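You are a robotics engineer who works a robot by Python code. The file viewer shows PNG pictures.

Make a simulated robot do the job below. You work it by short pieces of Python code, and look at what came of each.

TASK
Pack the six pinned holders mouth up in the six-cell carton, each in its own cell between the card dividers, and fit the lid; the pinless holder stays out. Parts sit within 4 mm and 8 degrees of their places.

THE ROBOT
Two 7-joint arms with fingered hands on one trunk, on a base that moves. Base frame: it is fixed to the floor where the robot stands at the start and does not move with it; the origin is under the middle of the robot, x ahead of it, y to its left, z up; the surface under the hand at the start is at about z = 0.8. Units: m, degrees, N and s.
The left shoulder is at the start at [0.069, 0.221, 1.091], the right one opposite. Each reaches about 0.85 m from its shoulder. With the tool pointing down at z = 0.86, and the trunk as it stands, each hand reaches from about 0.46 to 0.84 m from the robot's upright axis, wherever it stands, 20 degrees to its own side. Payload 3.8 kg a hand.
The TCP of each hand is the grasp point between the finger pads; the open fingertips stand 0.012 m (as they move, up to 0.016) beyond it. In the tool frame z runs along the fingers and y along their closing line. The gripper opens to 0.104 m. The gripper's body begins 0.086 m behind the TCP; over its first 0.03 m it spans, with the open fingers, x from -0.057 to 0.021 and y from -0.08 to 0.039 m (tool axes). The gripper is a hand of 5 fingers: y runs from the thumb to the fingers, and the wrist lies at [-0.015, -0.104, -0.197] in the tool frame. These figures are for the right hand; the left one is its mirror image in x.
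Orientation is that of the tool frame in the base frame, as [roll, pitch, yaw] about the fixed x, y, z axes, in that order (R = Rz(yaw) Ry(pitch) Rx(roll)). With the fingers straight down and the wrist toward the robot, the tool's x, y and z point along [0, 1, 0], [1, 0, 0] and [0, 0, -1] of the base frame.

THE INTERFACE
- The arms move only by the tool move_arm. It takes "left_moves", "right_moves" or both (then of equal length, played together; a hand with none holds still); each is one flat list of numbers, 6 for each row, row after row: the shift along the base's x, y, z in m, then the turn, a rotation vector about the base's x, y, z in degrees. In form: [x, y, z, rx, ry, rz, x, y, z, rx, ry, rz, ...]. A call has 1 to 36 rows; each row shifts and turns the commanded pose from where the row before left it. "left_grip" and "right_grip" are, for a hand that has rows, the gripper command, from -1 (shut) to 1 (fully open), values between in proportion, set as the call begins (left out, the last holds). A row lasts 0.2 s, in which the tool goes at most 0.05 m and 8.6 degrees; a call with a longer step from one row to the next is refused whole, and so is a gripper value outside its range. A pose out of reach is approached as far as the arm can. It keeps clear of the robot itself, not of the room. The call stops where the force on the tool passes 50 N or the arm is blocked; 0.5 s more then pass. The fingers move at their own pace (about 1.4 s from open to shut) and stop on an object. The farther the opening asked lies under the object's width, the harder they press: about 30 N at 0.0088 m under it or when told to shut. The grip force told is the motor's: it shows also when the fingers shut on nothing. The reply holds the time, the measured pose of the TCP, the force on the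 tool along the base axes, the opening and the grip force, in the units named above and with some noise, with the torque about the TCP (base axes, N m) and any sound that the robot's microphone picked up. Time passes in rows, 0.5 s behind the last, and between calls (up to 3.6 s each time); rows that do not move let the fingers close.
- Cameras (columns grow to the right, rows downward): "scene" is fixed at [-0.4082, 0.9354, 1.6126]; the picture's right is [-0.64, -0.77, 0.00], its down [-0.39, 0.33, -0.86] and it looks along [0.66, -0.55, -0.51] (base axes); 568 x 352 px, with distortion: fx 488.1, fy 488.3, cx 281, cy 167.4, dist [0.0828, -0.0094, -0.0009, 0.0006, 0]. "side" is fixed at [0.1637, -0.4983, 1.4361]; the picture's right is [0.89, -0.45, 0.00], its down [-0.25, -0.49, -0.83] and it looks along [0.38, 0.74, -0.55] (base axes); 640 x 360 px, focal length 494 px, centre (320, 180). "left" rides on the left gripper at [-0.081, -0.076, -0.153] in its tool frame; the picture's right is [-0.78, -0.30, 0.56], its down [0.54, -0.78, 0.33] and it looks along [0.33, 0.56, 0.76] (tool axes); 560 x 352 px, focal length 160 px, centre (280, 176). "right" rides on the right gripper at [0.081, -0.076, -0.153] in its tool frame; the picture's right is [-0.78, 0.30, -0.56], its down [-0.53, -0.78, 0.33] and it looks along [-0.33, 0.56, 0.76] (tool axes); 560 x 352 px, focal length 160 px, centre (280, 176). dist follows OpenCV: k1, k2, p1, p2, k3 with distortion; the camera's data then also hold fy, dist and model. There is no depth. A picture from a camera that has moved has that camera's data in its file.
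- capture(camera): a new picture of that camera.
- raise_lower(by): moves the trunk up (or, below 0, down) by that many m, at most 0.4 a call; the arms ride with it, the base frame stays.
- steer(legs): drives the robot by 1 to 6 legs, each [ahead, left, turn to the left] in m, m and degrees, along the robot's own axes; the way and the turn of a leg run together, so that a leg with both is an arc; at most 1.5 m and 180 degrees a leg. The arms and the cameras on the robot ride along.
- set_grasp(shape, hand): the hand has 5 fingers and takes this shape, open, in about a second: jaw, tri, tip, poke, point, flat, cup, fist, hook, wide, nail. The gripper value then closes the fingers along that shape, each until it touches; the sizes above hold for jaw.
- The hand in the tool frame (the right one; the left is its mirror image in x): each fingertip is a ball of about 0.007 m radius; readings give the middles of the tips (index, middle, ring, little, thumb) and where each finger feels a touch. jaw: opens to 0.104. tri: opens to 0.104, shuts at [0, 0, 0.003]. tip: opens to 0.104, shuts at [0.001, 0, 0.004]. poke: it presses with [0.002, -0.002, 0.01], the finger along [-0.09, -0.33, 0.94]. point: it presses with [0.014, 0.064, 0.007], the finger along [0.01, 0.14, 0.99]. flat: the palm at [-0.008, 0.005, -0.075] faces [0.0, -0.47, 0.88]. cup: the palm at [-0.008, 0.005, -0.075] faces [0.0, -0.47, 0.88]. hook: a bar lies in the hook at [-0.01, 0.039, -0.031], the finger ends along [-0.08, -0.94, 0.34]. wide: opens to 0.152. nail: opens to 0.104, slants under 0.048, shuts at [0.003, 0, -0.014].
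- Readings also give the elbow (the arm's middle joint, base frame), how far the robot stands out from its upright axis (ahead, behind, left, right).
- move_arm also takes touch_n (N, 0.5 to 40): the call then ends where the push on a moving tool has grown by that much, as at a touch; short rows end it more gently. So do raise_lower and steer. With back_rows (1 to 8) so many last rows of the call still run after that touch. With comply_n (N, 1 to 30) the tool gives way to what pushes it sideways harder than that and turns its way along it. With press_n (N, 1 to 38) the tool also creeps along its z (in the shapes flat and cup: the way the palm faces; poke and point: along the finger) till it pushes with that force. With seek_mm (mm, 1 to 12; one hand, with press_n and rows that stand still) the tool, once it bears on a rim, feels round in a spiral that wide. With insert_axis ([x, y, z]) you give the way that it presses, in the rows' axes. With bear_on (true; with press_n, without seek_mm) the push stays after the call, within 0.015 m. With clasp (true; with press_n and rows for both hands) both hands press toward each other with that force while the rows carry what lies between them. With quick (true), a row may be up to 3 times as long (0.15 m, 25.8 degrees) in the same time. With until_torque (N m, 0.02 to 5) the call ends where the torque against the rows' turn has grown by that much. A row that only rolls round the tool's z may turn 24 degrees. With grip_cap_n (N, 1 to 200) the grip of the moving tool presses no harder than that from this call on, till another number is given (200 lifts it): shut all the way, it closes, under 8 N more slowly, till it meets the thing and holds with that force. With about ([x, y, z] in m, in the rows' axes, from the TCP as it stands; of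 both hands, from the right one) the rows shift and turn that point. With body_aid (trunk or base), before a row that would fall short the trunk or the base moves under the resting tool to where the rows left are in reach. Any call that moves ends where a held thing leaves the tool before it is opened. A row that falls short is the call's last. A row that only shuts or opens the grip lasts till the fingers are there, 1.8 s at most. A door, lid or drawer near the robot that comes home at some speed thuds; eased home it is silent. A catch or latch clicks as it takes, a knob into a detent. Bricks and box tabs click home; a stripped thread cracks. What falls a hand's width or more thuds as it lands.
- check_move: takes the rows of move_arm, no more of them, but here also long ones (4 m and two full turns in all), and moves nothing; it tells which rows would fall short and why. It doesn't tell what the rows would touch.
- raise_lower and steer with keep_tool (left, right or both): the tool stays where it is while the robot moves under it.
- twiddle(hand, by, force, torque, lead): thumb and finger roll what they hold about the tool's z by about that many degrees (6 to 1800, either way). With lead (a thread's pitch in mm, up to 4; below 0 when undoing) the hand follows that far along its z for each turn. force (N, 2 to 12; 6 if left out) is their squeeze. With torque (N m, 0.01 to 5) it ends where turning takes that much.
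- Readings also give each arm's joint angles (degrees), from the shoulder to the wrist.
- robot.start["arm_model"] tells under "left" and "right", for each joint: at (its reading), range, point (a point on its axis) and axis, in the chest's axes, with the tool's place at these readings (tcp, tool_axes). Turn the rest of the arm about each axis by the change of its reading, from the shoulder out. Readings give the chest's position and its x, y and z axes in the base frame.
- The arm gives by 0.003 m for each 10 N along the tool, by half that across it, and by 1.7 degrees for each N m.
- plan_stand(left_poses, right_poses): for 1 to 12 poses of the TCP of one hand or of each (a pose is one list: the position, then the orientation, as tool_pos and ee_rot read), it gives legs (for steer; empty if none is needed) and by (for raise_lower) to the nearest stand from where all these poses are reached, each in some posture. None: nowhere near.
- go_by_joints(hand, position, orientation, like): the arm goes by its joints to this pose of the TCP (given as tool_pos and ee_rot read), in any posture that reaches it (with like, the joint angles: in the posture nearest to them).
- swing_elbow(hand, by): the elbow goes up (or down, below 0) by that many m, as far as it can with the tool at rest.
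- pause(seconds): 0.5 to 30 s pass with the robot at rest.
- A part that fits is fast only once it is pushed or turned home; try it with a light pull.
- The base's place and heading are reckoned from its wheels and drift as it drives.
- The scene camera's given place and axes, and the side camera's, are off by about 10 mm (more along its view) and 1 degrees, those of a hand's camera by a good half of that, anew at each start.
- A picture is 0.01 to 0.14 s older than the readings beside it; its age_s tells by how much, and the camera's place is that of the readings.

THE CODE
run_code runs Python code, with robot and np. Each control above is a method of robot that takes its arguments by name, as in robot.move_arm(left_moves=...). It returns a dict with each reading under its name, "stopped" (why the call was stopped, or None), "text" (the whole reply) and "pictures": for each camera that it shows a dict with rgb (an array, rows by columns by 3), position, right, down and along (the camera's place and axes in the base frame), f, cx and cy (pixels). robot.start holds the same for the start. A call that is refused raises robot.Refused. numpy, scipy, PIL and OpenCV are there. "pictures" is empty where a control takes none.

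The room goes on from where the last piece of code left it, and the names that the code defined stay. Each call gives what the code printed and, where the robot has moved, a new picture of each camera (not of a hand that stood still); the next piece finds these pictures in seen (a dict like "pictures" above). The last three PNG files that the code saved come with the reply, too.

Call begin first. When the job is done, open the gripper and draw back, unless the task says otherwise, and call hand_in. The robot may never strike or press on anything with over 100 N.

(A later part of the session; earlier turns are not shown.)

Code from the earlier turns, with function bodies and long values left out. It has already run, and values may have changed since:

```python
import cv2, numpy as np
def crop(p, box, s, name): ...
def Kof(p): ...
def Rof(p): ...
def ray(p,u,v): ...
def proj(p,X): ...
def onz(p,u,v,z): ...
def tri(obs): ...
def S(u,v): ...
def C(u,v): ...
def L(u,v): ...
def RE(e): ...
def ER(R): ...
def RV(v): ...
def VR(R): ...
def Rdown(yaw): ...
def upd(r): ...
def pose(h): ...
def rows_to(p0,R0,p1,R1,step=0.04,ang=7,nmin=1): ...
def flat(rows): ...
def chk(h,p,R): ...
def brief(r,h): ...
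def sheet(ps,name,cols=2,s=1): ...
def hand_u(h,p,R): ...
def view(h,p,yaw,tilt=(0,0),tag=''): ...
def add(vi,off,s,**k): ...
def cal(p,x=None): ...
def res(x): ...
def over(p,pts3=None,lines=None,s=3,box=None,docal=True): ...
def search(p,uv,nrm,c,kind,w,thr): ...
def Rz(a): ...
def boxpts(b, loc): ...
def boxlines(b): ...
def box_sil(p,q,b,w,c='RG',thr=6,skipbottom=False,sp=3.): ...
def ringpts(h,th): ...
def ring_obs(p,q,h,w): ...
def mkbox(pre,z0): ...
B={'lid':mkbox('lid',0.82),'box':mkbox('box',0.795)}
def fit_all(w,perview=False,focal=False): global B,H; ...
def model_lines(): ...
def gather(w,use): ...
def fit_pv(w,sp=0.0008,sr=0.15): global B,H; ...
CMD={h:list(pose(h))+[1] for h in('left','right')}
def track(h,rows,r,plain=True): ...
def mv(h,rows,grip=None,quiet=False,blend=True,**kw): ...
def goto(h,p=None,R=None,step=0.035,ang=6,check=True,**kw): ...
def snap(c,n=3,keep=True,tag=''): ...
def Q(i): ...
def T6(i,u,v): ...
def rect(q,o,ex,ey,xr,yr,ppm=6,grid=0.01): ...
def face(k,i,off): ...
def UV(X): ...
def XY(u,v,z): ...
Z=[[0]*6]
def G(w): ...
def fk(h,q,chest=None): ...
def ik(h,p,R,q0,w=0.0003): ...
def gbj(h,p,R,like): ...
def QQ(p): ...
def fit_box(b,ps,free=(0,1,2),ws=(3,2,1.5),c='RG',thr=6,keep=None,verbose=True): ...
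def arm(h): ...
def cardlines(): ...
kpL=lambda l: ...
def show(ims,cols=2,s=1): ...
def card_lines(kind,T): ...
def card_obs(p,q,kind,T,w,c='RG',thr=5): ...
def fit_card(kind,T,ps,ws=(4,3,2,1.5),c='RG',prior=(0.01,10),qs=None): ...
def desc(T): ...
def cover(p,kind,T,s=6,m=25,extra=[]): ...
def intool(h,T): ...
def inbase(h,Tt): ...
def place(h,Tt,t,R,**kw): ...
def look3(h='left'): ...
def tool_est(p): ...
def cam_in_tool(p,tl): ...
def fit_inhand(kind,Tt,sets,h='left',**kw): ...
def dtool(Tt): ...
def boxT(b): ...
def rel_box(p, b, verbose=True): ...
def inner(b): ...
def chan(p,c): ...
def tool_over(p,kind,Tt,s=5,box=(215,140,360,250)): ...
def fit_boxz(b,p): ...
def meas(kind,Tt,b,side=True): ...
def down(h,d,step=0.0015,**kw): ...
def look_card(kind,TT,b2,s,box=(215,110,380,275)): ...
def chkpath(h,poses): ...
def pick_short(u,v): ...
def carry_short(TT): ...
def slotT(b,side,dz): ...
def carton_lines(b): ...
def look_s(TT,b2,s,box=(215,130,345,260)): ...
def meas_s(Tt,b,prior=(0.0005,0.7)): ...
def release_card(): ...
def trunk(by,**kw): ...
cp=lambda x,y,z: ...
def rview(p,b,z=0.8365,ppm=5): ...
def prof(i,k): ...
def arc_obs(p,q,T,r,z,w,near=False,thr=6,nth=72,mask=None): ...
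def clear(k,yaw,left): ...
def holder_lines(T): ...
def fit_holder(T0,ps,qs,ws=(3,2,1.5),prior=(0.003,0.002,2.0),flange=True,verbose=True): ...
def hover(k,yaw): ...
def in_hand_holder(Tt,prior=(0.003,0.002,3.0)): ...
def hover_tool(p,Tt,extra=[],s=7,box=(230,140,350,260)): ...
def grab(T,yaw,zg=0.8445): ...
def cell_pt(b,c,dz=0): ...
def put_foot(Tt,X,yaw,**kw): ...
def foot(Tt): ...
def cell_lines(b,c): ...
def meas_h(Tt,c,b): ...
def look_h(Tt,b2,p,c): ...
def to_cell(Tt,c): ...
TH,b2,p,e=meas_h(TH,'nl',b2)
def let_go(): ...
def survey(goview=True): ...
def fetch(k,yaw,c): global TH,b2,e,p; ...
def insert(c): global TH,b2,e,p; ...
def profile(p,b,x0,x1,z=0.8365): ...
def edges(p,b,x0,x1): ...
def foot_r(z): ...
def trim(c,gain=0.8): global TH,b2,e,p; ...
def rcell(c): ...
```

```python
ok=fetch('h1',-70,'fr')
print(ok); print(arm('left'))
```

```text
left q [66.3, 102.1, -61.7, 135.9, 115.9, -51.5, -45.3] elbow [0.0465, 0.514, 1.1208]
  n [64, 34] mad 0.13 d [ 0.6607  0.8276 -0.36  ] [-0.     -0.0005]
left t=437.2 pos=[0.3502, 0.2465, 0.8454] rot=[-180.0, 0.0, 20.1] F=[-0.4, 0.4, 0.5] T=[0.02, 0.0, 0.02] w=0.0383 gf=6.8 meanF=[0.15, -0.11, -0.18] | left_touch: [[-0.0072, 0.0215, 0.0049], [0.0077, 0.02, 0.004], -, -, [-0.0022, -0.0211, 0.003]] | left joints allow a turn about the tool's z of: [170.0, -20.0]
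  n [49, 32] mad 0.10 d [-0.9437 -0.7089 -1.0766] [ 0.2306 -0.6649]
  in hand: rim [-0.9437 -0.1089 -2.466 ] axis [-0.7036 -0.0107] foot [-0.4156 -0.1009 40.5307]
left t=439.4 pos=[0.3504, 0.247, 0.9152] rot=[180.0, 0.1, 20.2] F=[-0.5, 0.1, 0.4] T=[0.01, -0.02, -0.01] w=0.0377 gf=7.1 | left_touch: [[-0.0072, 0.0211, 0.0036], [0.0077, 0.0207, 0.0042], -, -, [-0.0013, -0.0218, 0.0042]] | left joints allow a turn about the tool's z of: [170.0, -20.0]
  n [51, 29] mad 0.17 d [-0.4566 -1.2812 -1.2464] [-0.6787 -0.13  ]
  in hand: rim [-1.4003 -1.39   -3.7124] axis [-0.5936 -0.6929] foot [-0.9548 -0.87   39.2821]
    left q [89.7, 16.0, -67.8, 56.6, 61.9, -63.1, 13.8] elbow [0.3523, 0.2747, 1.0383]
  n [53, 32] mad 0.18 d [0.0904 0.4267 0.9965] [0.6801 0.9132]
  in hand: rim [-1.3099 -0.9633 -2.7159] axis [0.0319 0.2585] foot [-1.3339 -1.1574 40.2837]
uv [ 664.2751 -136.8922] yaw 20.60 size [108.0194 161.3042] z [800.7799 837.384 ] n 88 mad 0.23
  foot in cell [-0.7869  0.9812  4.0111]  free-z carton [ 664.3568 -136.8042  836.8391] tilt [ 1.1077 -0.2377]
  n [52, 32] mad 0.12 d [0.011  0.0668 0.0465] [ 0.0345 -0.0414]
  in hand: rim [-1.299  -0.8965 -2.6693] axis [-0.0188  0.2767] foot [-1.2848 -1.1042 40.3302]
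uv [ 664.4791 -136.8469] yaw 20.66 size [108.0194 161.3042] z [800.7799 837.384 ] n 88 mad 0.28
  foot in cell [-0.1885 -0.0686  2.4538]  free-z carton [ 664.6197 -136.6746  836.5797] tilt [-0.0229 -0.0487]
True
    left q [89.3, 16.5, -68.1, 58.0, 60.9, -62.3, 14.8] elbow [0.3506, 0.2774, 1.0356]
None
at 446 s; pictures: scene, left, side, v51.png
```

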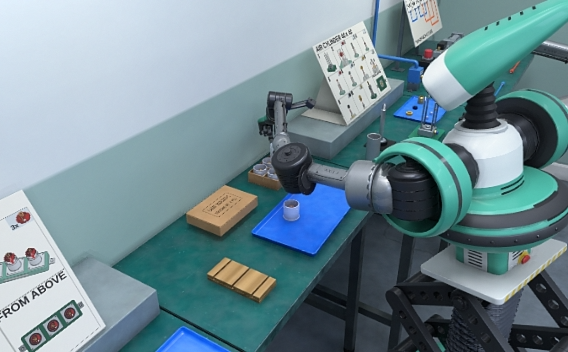

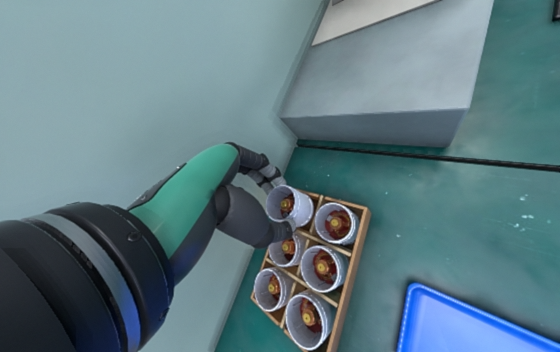

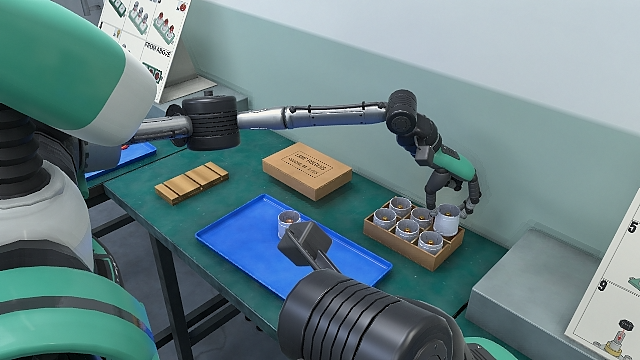

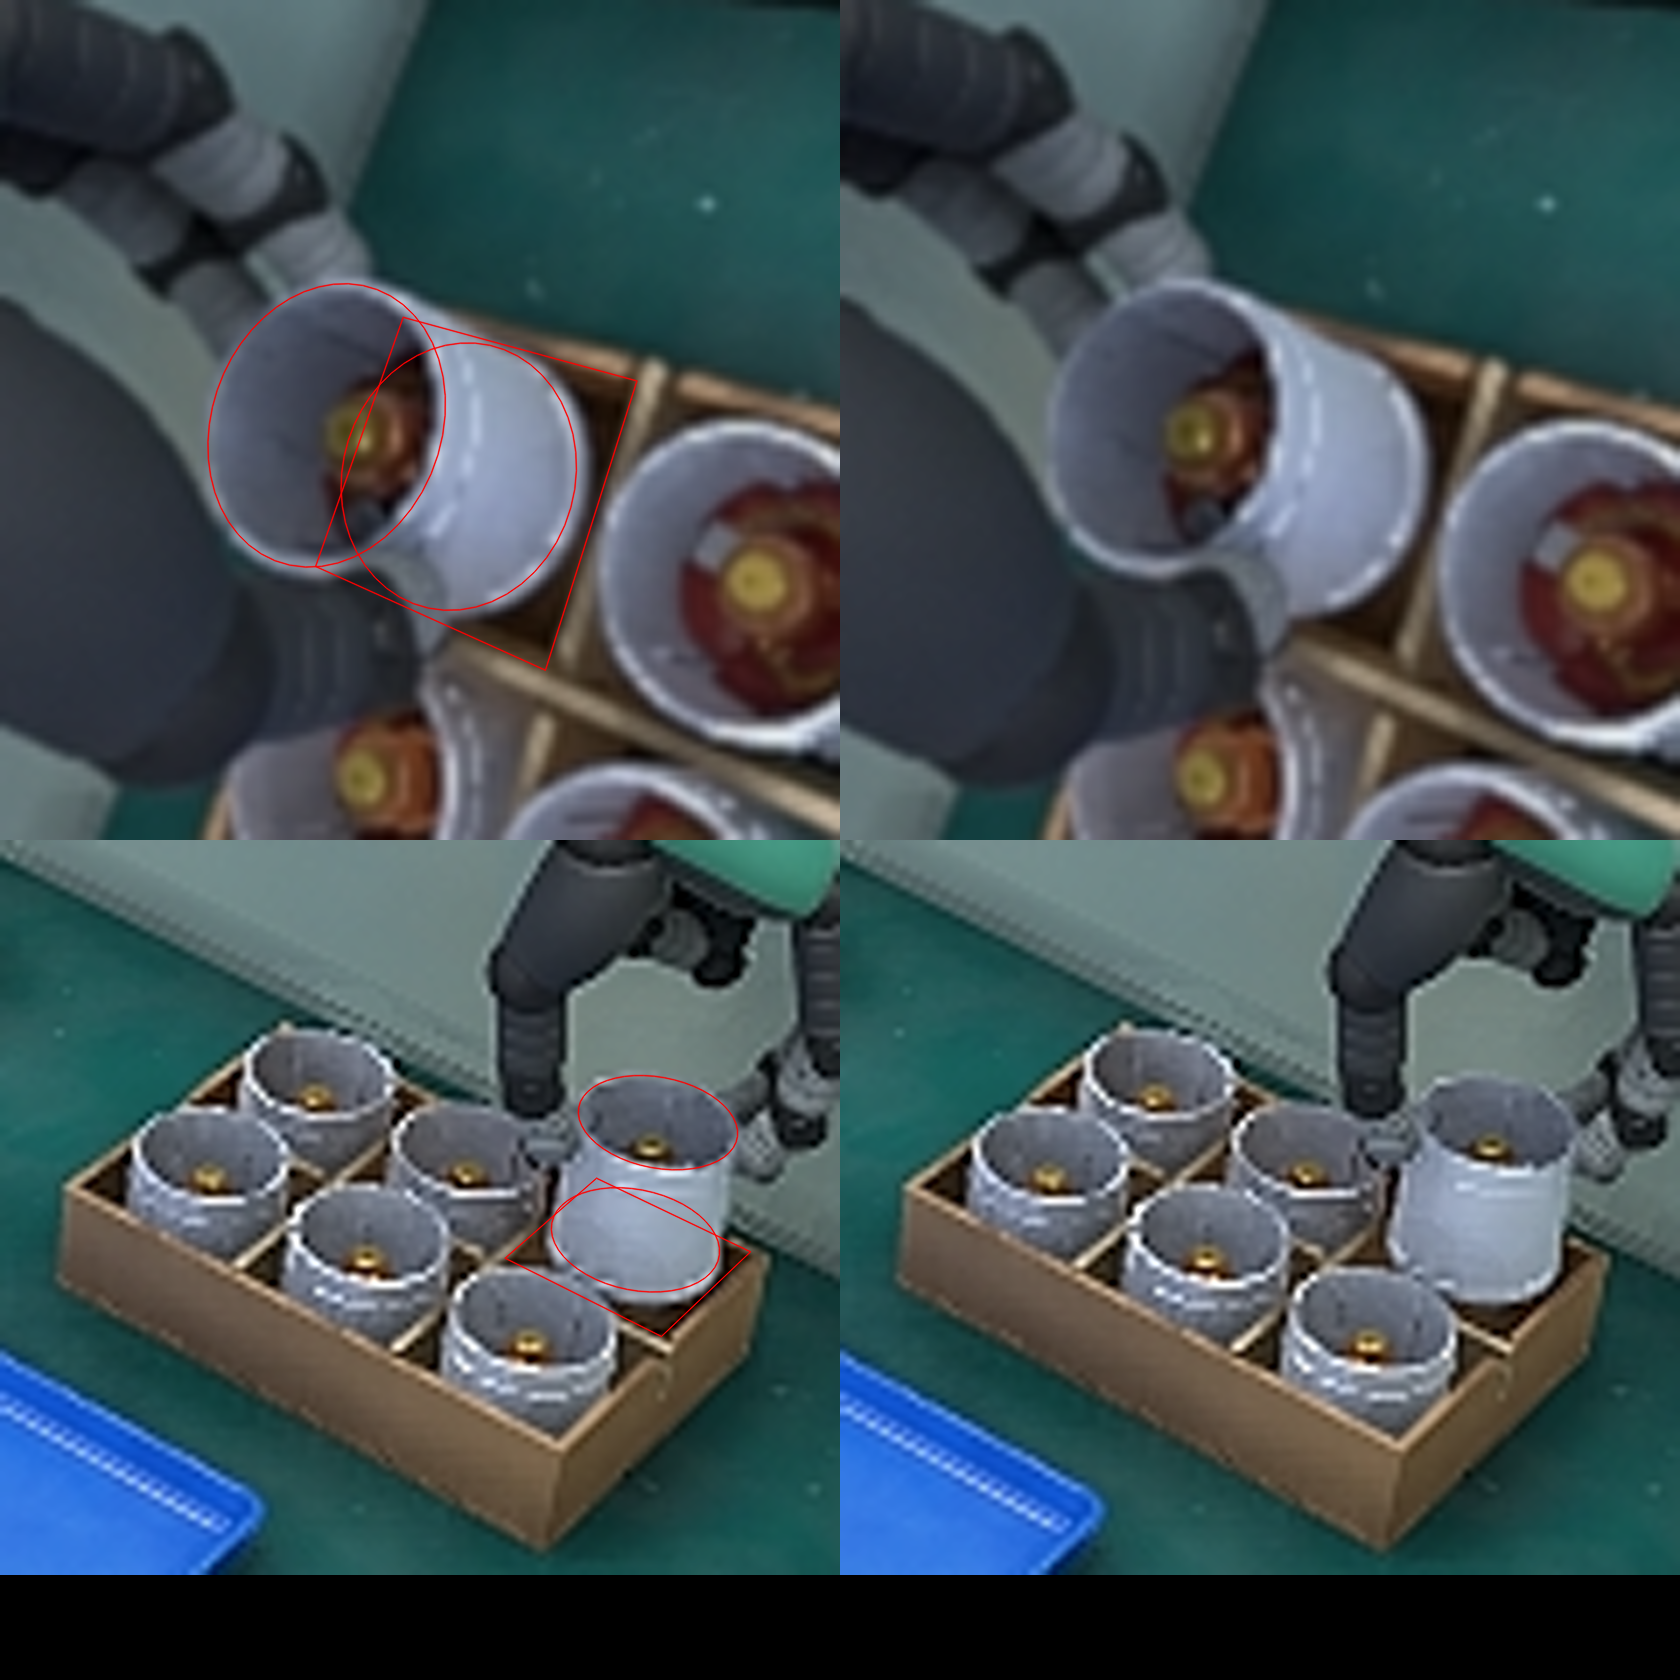

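```python
print(insert('fr'))
```

```text
left t=451.7 pos=[0.7173, 0.0441, 0.8496] rot=[179.7, 0.0, 65.5] F=[0.2, -0.1, -0.3] T=[-0.01, 0.02, 0.0] w=0.037 gf=7.0 | left_touch: [[-0.0065, 0.0213, 0.0043], [0.0072, 0.0199, 0.0034], -, -, [-0.0025, -0.0212, 0.0038]] | left joints allow a turn about the tool's z of: [40.0, -70.0]
  n [65, 3] mad 0.18 d [-0.0147 -0.0153  0.7305] [-0.2251 -0.5893]
  in hand: rim [-1.3136 -0.9118 -1.9389] axis [-0.4956 -0.1364] foot [-0.9417 -0.8094 41.0594]
uv [ 663.9949 -135.9517] yaw 20.77 size [108.0194 161.3042] z [800.7799 837.384 ] n 70 mad 0.18
  foot in cell [  0.6193  -0.9975 -28.2632]  free-z carton [ 664.364  -136.3002  835.5461] tilt [-0.6523 -0.0929]
left t=453.1 pos=[0.7162, 0.0438, 0.8493] rot=[179.7, 0.0, 65.5] F=[-0.2, 0.0, -0.1] T=[0.02, 0.03, 0.0] w=0.0469 gf=0.0 meanF=[-0.07, 0.12, -0.23] | left joints allow a turn about the tool's z of: [40.0, -70.0]
uv [ 665.2416 -135.7802] yaw 20.53 size [108.0194 161.3042] z [800.7799 837.384 ] n 185 mad 0.38
   nl rim in carton [-24.9561  51.3212   7.7591] tilt [-1.4274  0.0951]
   fl rim in carton [27.9618 51.1525  7.3307] tilt [-0.3125  0.4111]
   nm rim in carton [-24.6269  -1.4662   8.1316] tilt [-0.6946  0.1381]
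   fm rim in carton [26.7139 -0.8742  8.0568] tilt [0.05   0.3715]
   nr rim in carton [-25.4792 -52.9473   8.6144] tilt [-0.7461 -0.2481]
   fr rim in carton [ 27.3018 -52.3084   8.5965] tilt [ 0.1364 -0.0422]
True
at 457 s; pictures: scene, left, side, v52.png
```

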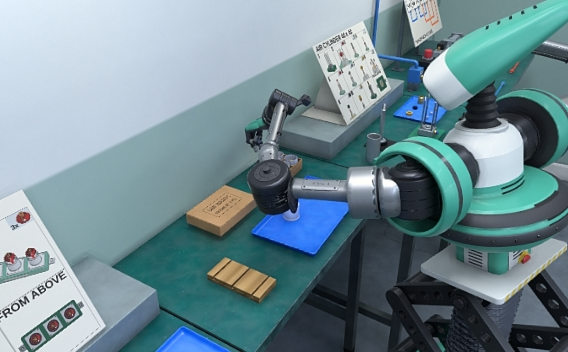

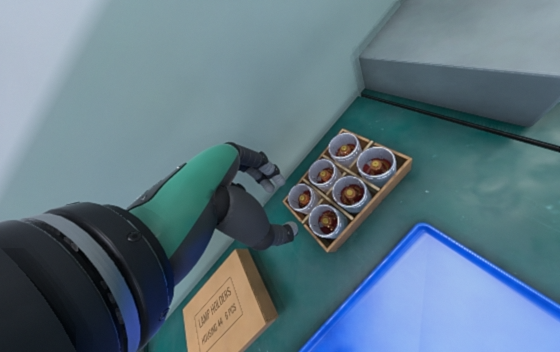

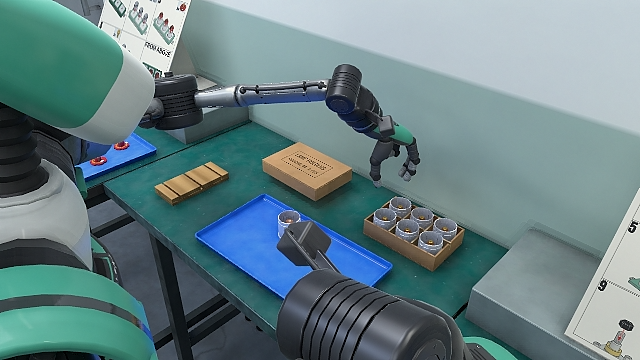

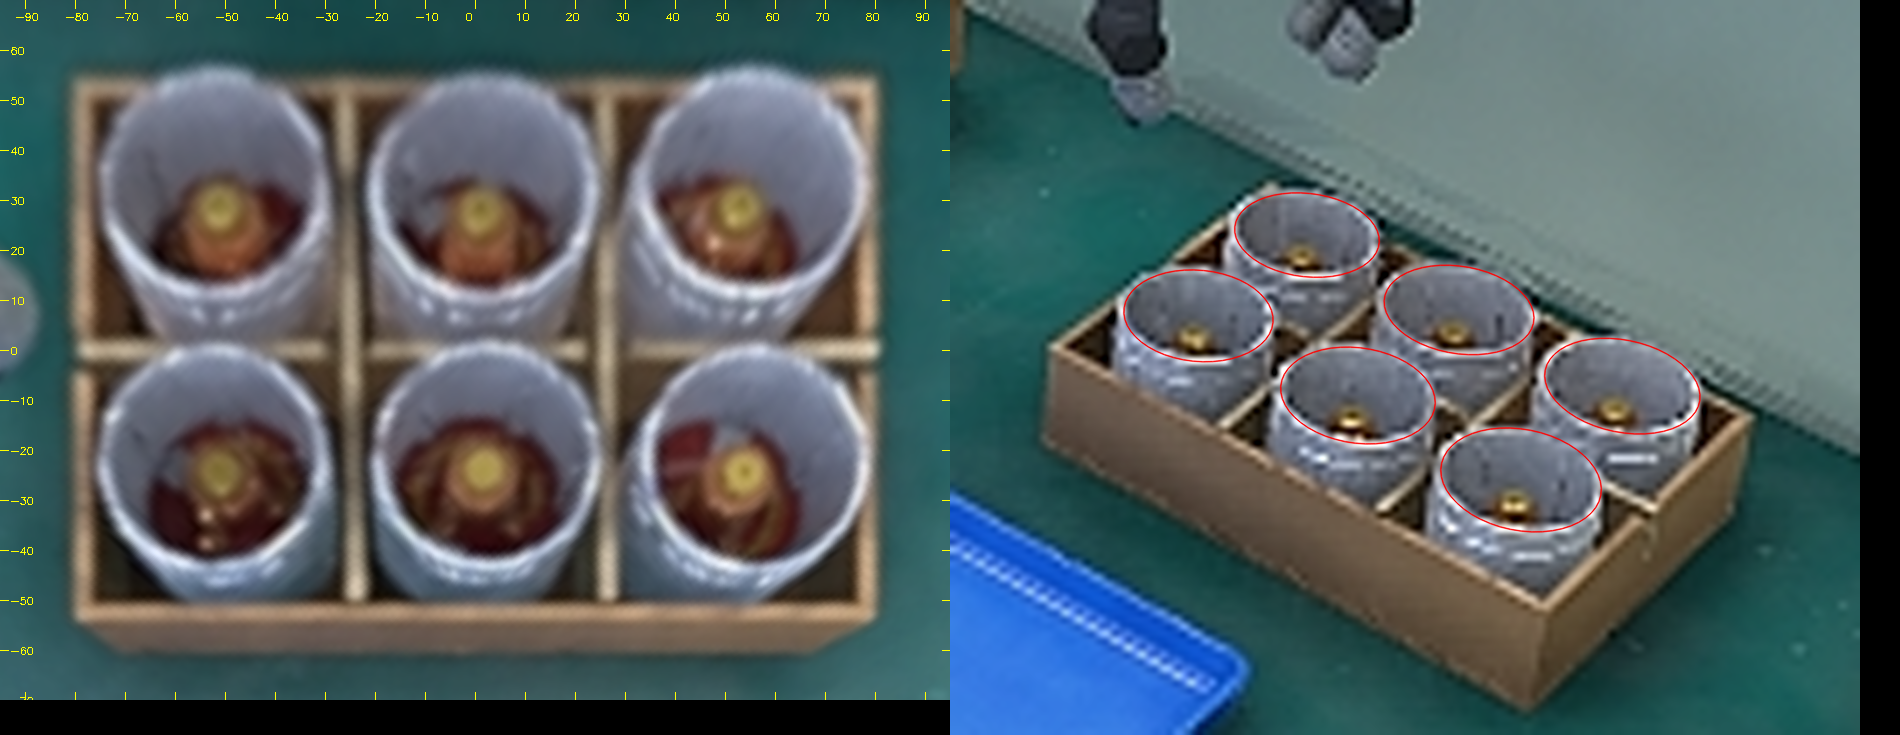

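```python
bl=B['lid'];bb=B['box']
print(chkpath('left',[(XY(0.62,0.15,0.93),Rdown(18.7)),(np.r_[bl[:2],0.93],Rdown(18.7)),(np.r_[bl[:2],0.83],Rdown(18.7)),(np.r_[bl[:2],0.90],Rdown(18.7)),(np.r_[bb[:2],0.90],Rdown(20.6)),(np.r_[bb[:2],0.825],Rdown(20.6))]))
goto('left',XY(0.62,0.15,0.93),Rdown(18.7))
r=upd(robot.set_grasp(shape='wide',hand='left'));print(r['text'])
ps=look3()
print(arm('left'))
b=fit_box(B['lid'],ps)
show([over(ps[0],lines=boxlines(b),s=3),over(ps[1],lines=boxlines(b),s=7,box=(245,125,375,215)),over(ps[2],lines=boxlines(b),s=8,box=(170,170,280,250))],2)
```

```text
every row is in reach
left t=458.8 pos=[0.541, 0.3398, 0.9298] rot=[179.9, 0.1, 108.6] F=[-0.2, -0.2, -0.4] T=[-0.02, -0.01, -0.02] w=0.0469 gf=0.1 | left joints allow a turn about the tool's z of: [200.0, -140.0]
clock: 459.7
left_tool_pos: [0.5411, 0.3397, 0.93]
left_ee_rot: [179.9, 0.0, 108.6]
left_contact_force: [-0.2, 0.5, -0.5]
left_torque: [-0.04, -0.01, -0.01]
left_grip_width: 0.1497
left_gripper_force: 0.1
left_shape: wide
left_fingertips: [[-0.0065, 0.0811, -0.0144], [0.0111, 0.0806, -0.0111], [0.029, 0.0786, -0.0133], [0.046, 0.0701, -0.0289], [0.0011, -0.0813, -0.0135]]
left_joint angles: [80.9, 75.7, -60.9, 115.4, 58.2, -79.4, 57.0]
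left_elbow: [0.163, 0.5017, 1.0702]
right_tool_pos: [0.3531, -0.3611, 1.0512]
right_ee_rot: [-179.9, -0.1, 90.2]
right_contact_force: [-0.6, -0.3, -0.3]
right_torque: [0.03, -0.02, 0.03]
right_grip_width: 0.1036
right_gripper_force: 0.1
right_shape: jaw
right_fingertips: [[0.0061, 0.0583, 0.0033], [-0.0104, 0.0586, 0.0035], [-0.028, 0.0585, 0.0002], [-0.0427, 0.0572, -0.0189], [0.0002, -0.0593, 0.0014]]
right_joint angles: [76.3, 125.3, -37.2, 136.9, -70.5, 64.8, -156.9]
right_elbow: [-0.0601, -0.4713, 1.1785]
trunk travel left (down, up): [-0.175, 0.281]
robot x, y, heading: [0.002, -0.0018, -0.1]
stands out: [0.629, 0.316, 0.569, 0.545]
chest position: [0.0309, -0.0002, 1.1]
chest axes: [[0.9785, 0.0, -0.2062], [0.0, 1.0, 0.0], [0.2062, 0.0, 0.9785]]
    left q [80.9, 75.7, -60.9, 115.4, 58.1, -79.4, 57.1] elbow [0.163, 0.5017, 1.0702]
None
uv [655.6964 149.6932] yaw 18.68 size [118.1497 170.2094] z [820.8427 852.9529] n 180 mad 0.23
at 460 s; pictures: scene, left, side, v53.png
```

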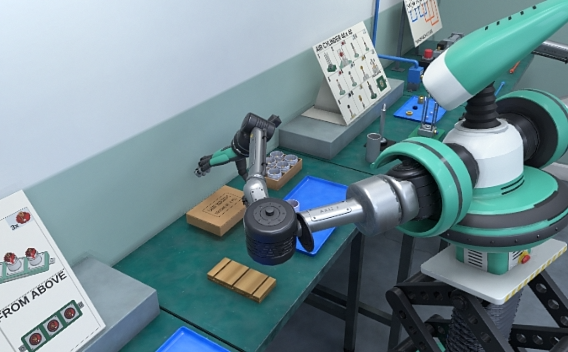

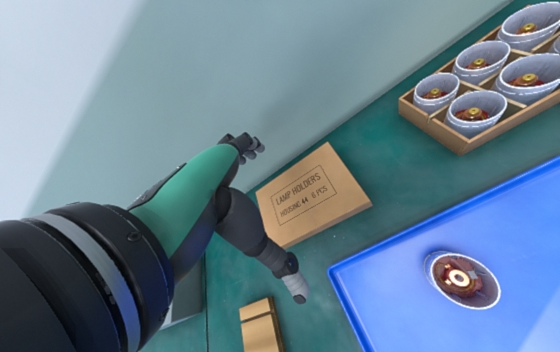

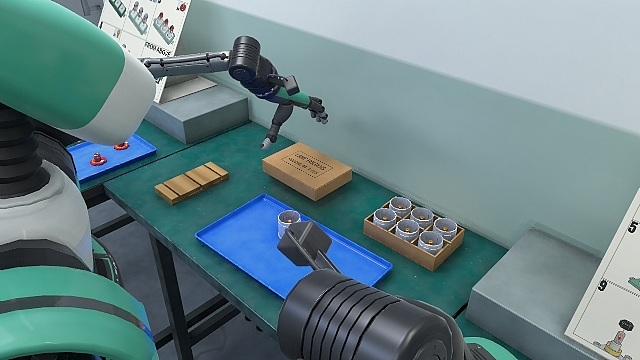

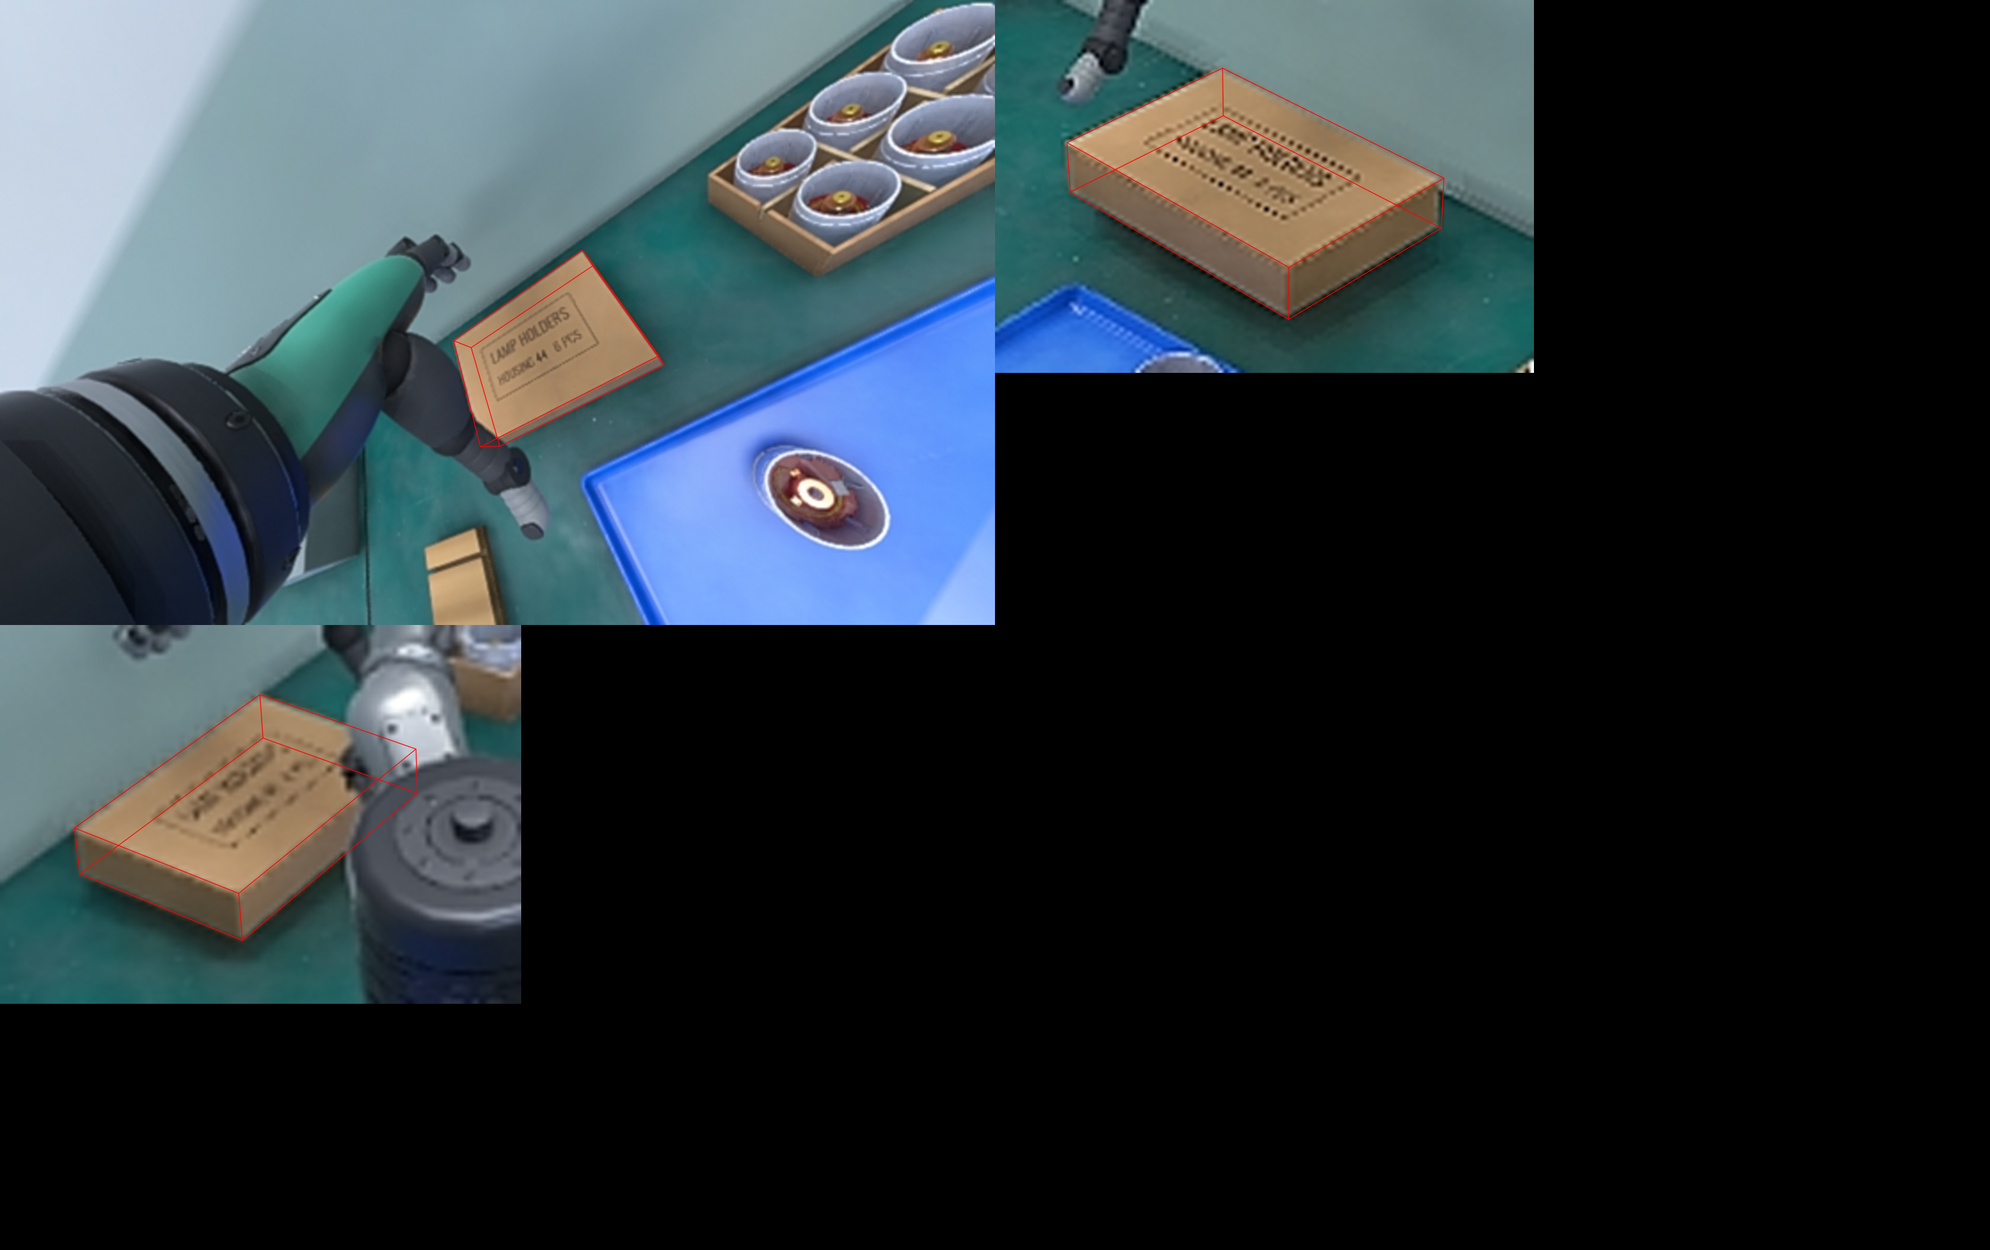

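```python
def GW(w): return w/0.152*2-1
for w in (0.135,0.118,0.110,0.14):
    r=mv('left',Z,grip=GW(w),quiet=True)
    print(w,r['left_grip_width'],r['left_fingertips'])
    if w==0.118:
        ps=look3()
show([over(ps[0],s=3),over(ps[1],s=7,box=(235,70,375,215)),over(ps[2],s=8,box=(170,120,280,250))],2)
```

```text
0.135 0.1357 [[-0.0049, 0.0743, -0.0072], [0.0114, 0.0753, -0.0059], [0.0272, 0.0749, -0.01], [0.0436, 0.0702, -0.0311], [0.0007, -0.0748, -0.0075]]
0.118 0.1165 [[-0.0057, 0.0665, -0.0012], [0.0107, 0.066, 0.0005], [0.0273, 0.0668, -0.0028], [0.0425, 0.0638, -0.0237], [0.0001, -0.066, -0.0018]]
0.11 0.1059 [[-0.0061, 0.0575, 0.0029], [0.011, 0.0624, 0.0029], [0.0269, 0.0629, -0.0014], [0.0437, 0.059, -0.0199], [-0.0005, -0.0633, -0.0001]]
0.14 0.1404 [[-0.0063, 0.0759, -0.009], [0.0105, 0.0768, -0.0078], [0.0268, 0.0777, -0.0115], [0.0426, 0.0716, -0.0297], [-0.0001, -0.0777, -0.0101]]
at 466 s; pictures: scene, left, side, v54.png
```

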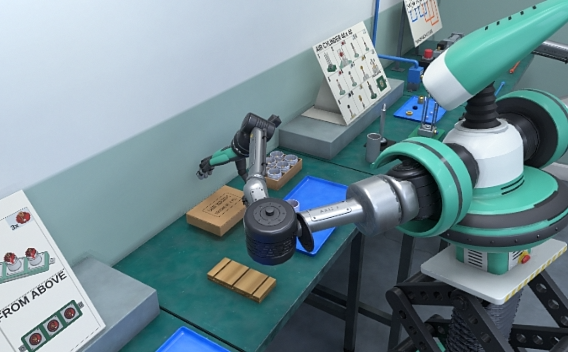

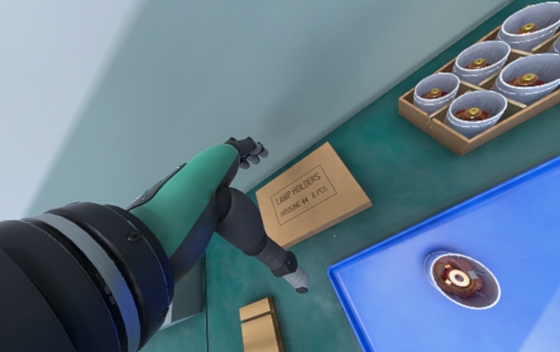

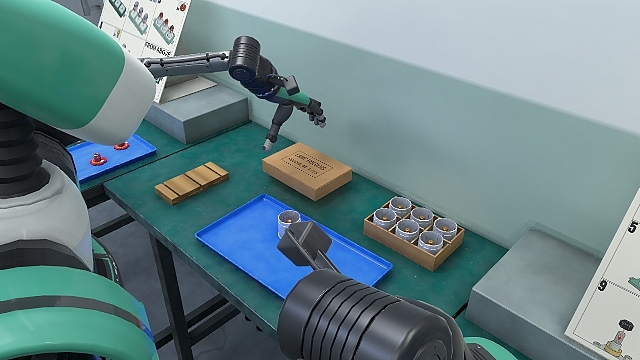

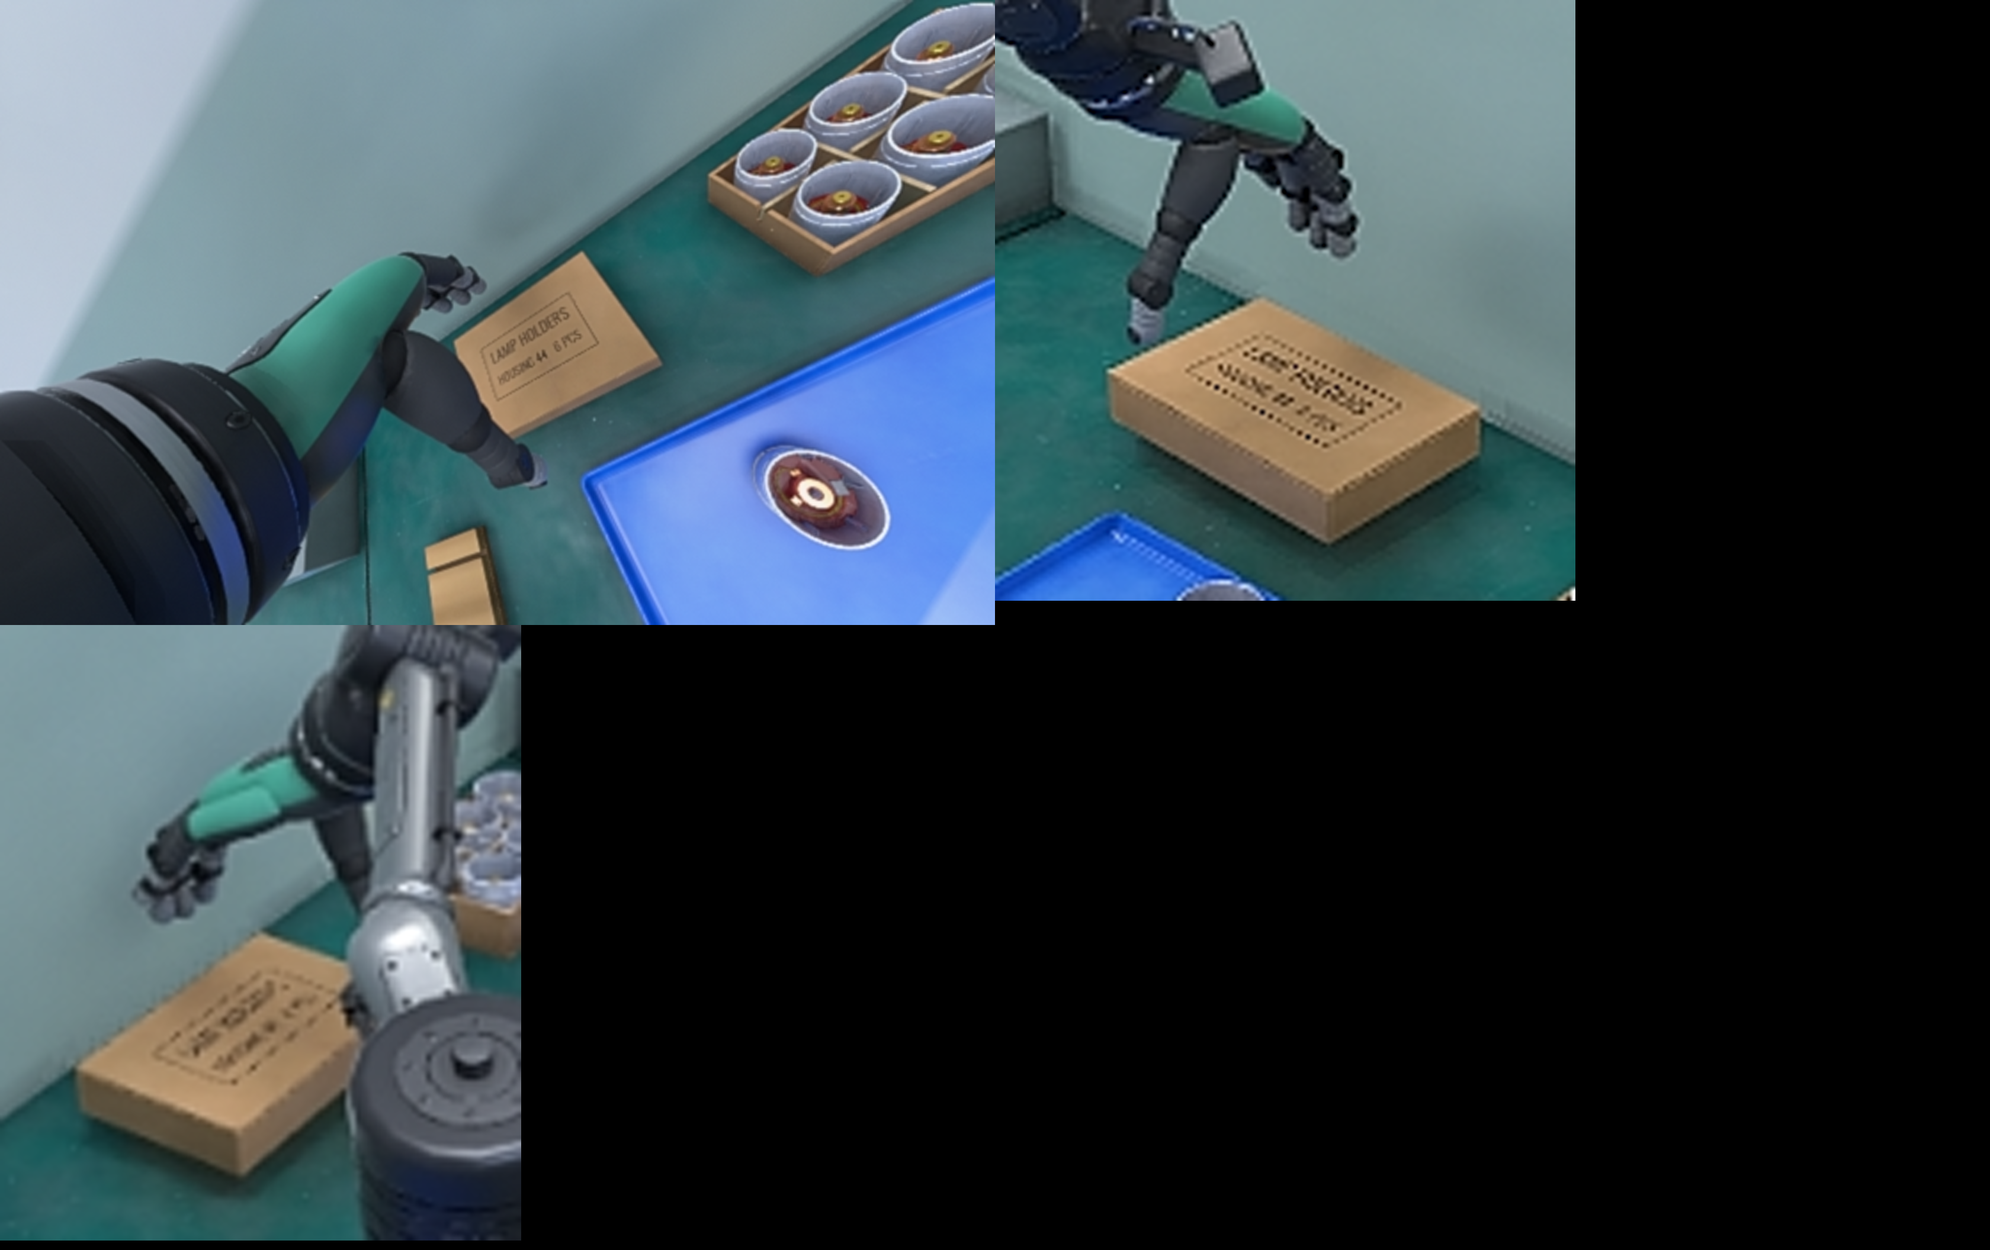

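```python
B['lid']=fit_box(B['lid'],ps);bl=B['lid']
goto('left',np.r_[bl[:2],0.885],Rdown(bl[2]),step=0.02)
ps=look3();b=fit_box(bl,[rel_box(ps[0],0)])
r=down('left',CMD['left'][0][2]-0.841,step=0.003,touch_n=3)
ps=look3();b=fit_box(bl,[rel_box(ps[0],0)]);b=fit_box(bl,ps)
print(arm('left'))
show([over(ps[0],lines=boxlines(b),s=3),over(ps[1],lines=boxlines(b),s=7,box=(245,105,375,215)),over(ps[2],lines=boxlines(b),s=8,box=(170,150,280,250))],2)
```

```text
uv [655.6717 149.7059] yaw 18.72 size [118.1497 170.2094] z [820.8427 852.9529] n 180 mad 0.21
left t=467.1 pos=[0.5738, 0.3524, 0.8844] rot=[-179.8, 0.0, 108.5] F=[-0.6, -0.6, 0.9] T=[0.04, 0.05, 0.03] w=0.1405 gf=0.1 | left joints allow a turn about the tool's z of: [140.0, -150.0]
uv [655.0469 149.8257] yaw 18.71 size [118.1497 170.2094] z [820.8427 852.9529] n 68 mad 0.08
left t=471.0 pos=[0.5733, 0.3519, 0.8408] rot=[-180.0, -0.1, 108.6] F=[0.9, 0.1, -0.3] T=[-0.03, 0.03, 0.0] w=0.1405 gf=0.1 | left joints allow a turn about the tool's z of: [150.0, -150.0]
uv [655.2041 149.5125] yaw 18.71 size [118.1497 170.2094] z [820.8427 852.9529] n 75 mad 0.12
uv [654.2354 150.8806] yaw 18.67 size [118.1497 170.2094] z [820.8427 852.9529] n 180 mad 0.25
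    left q [76.4, 71.8, -68.7, 106.8, 50.7, -67.8, 58.6] elbow [0.1784, 0.4924, 1.0466]
None
at 472 s; pictures: scene, left, side, v55.png
```

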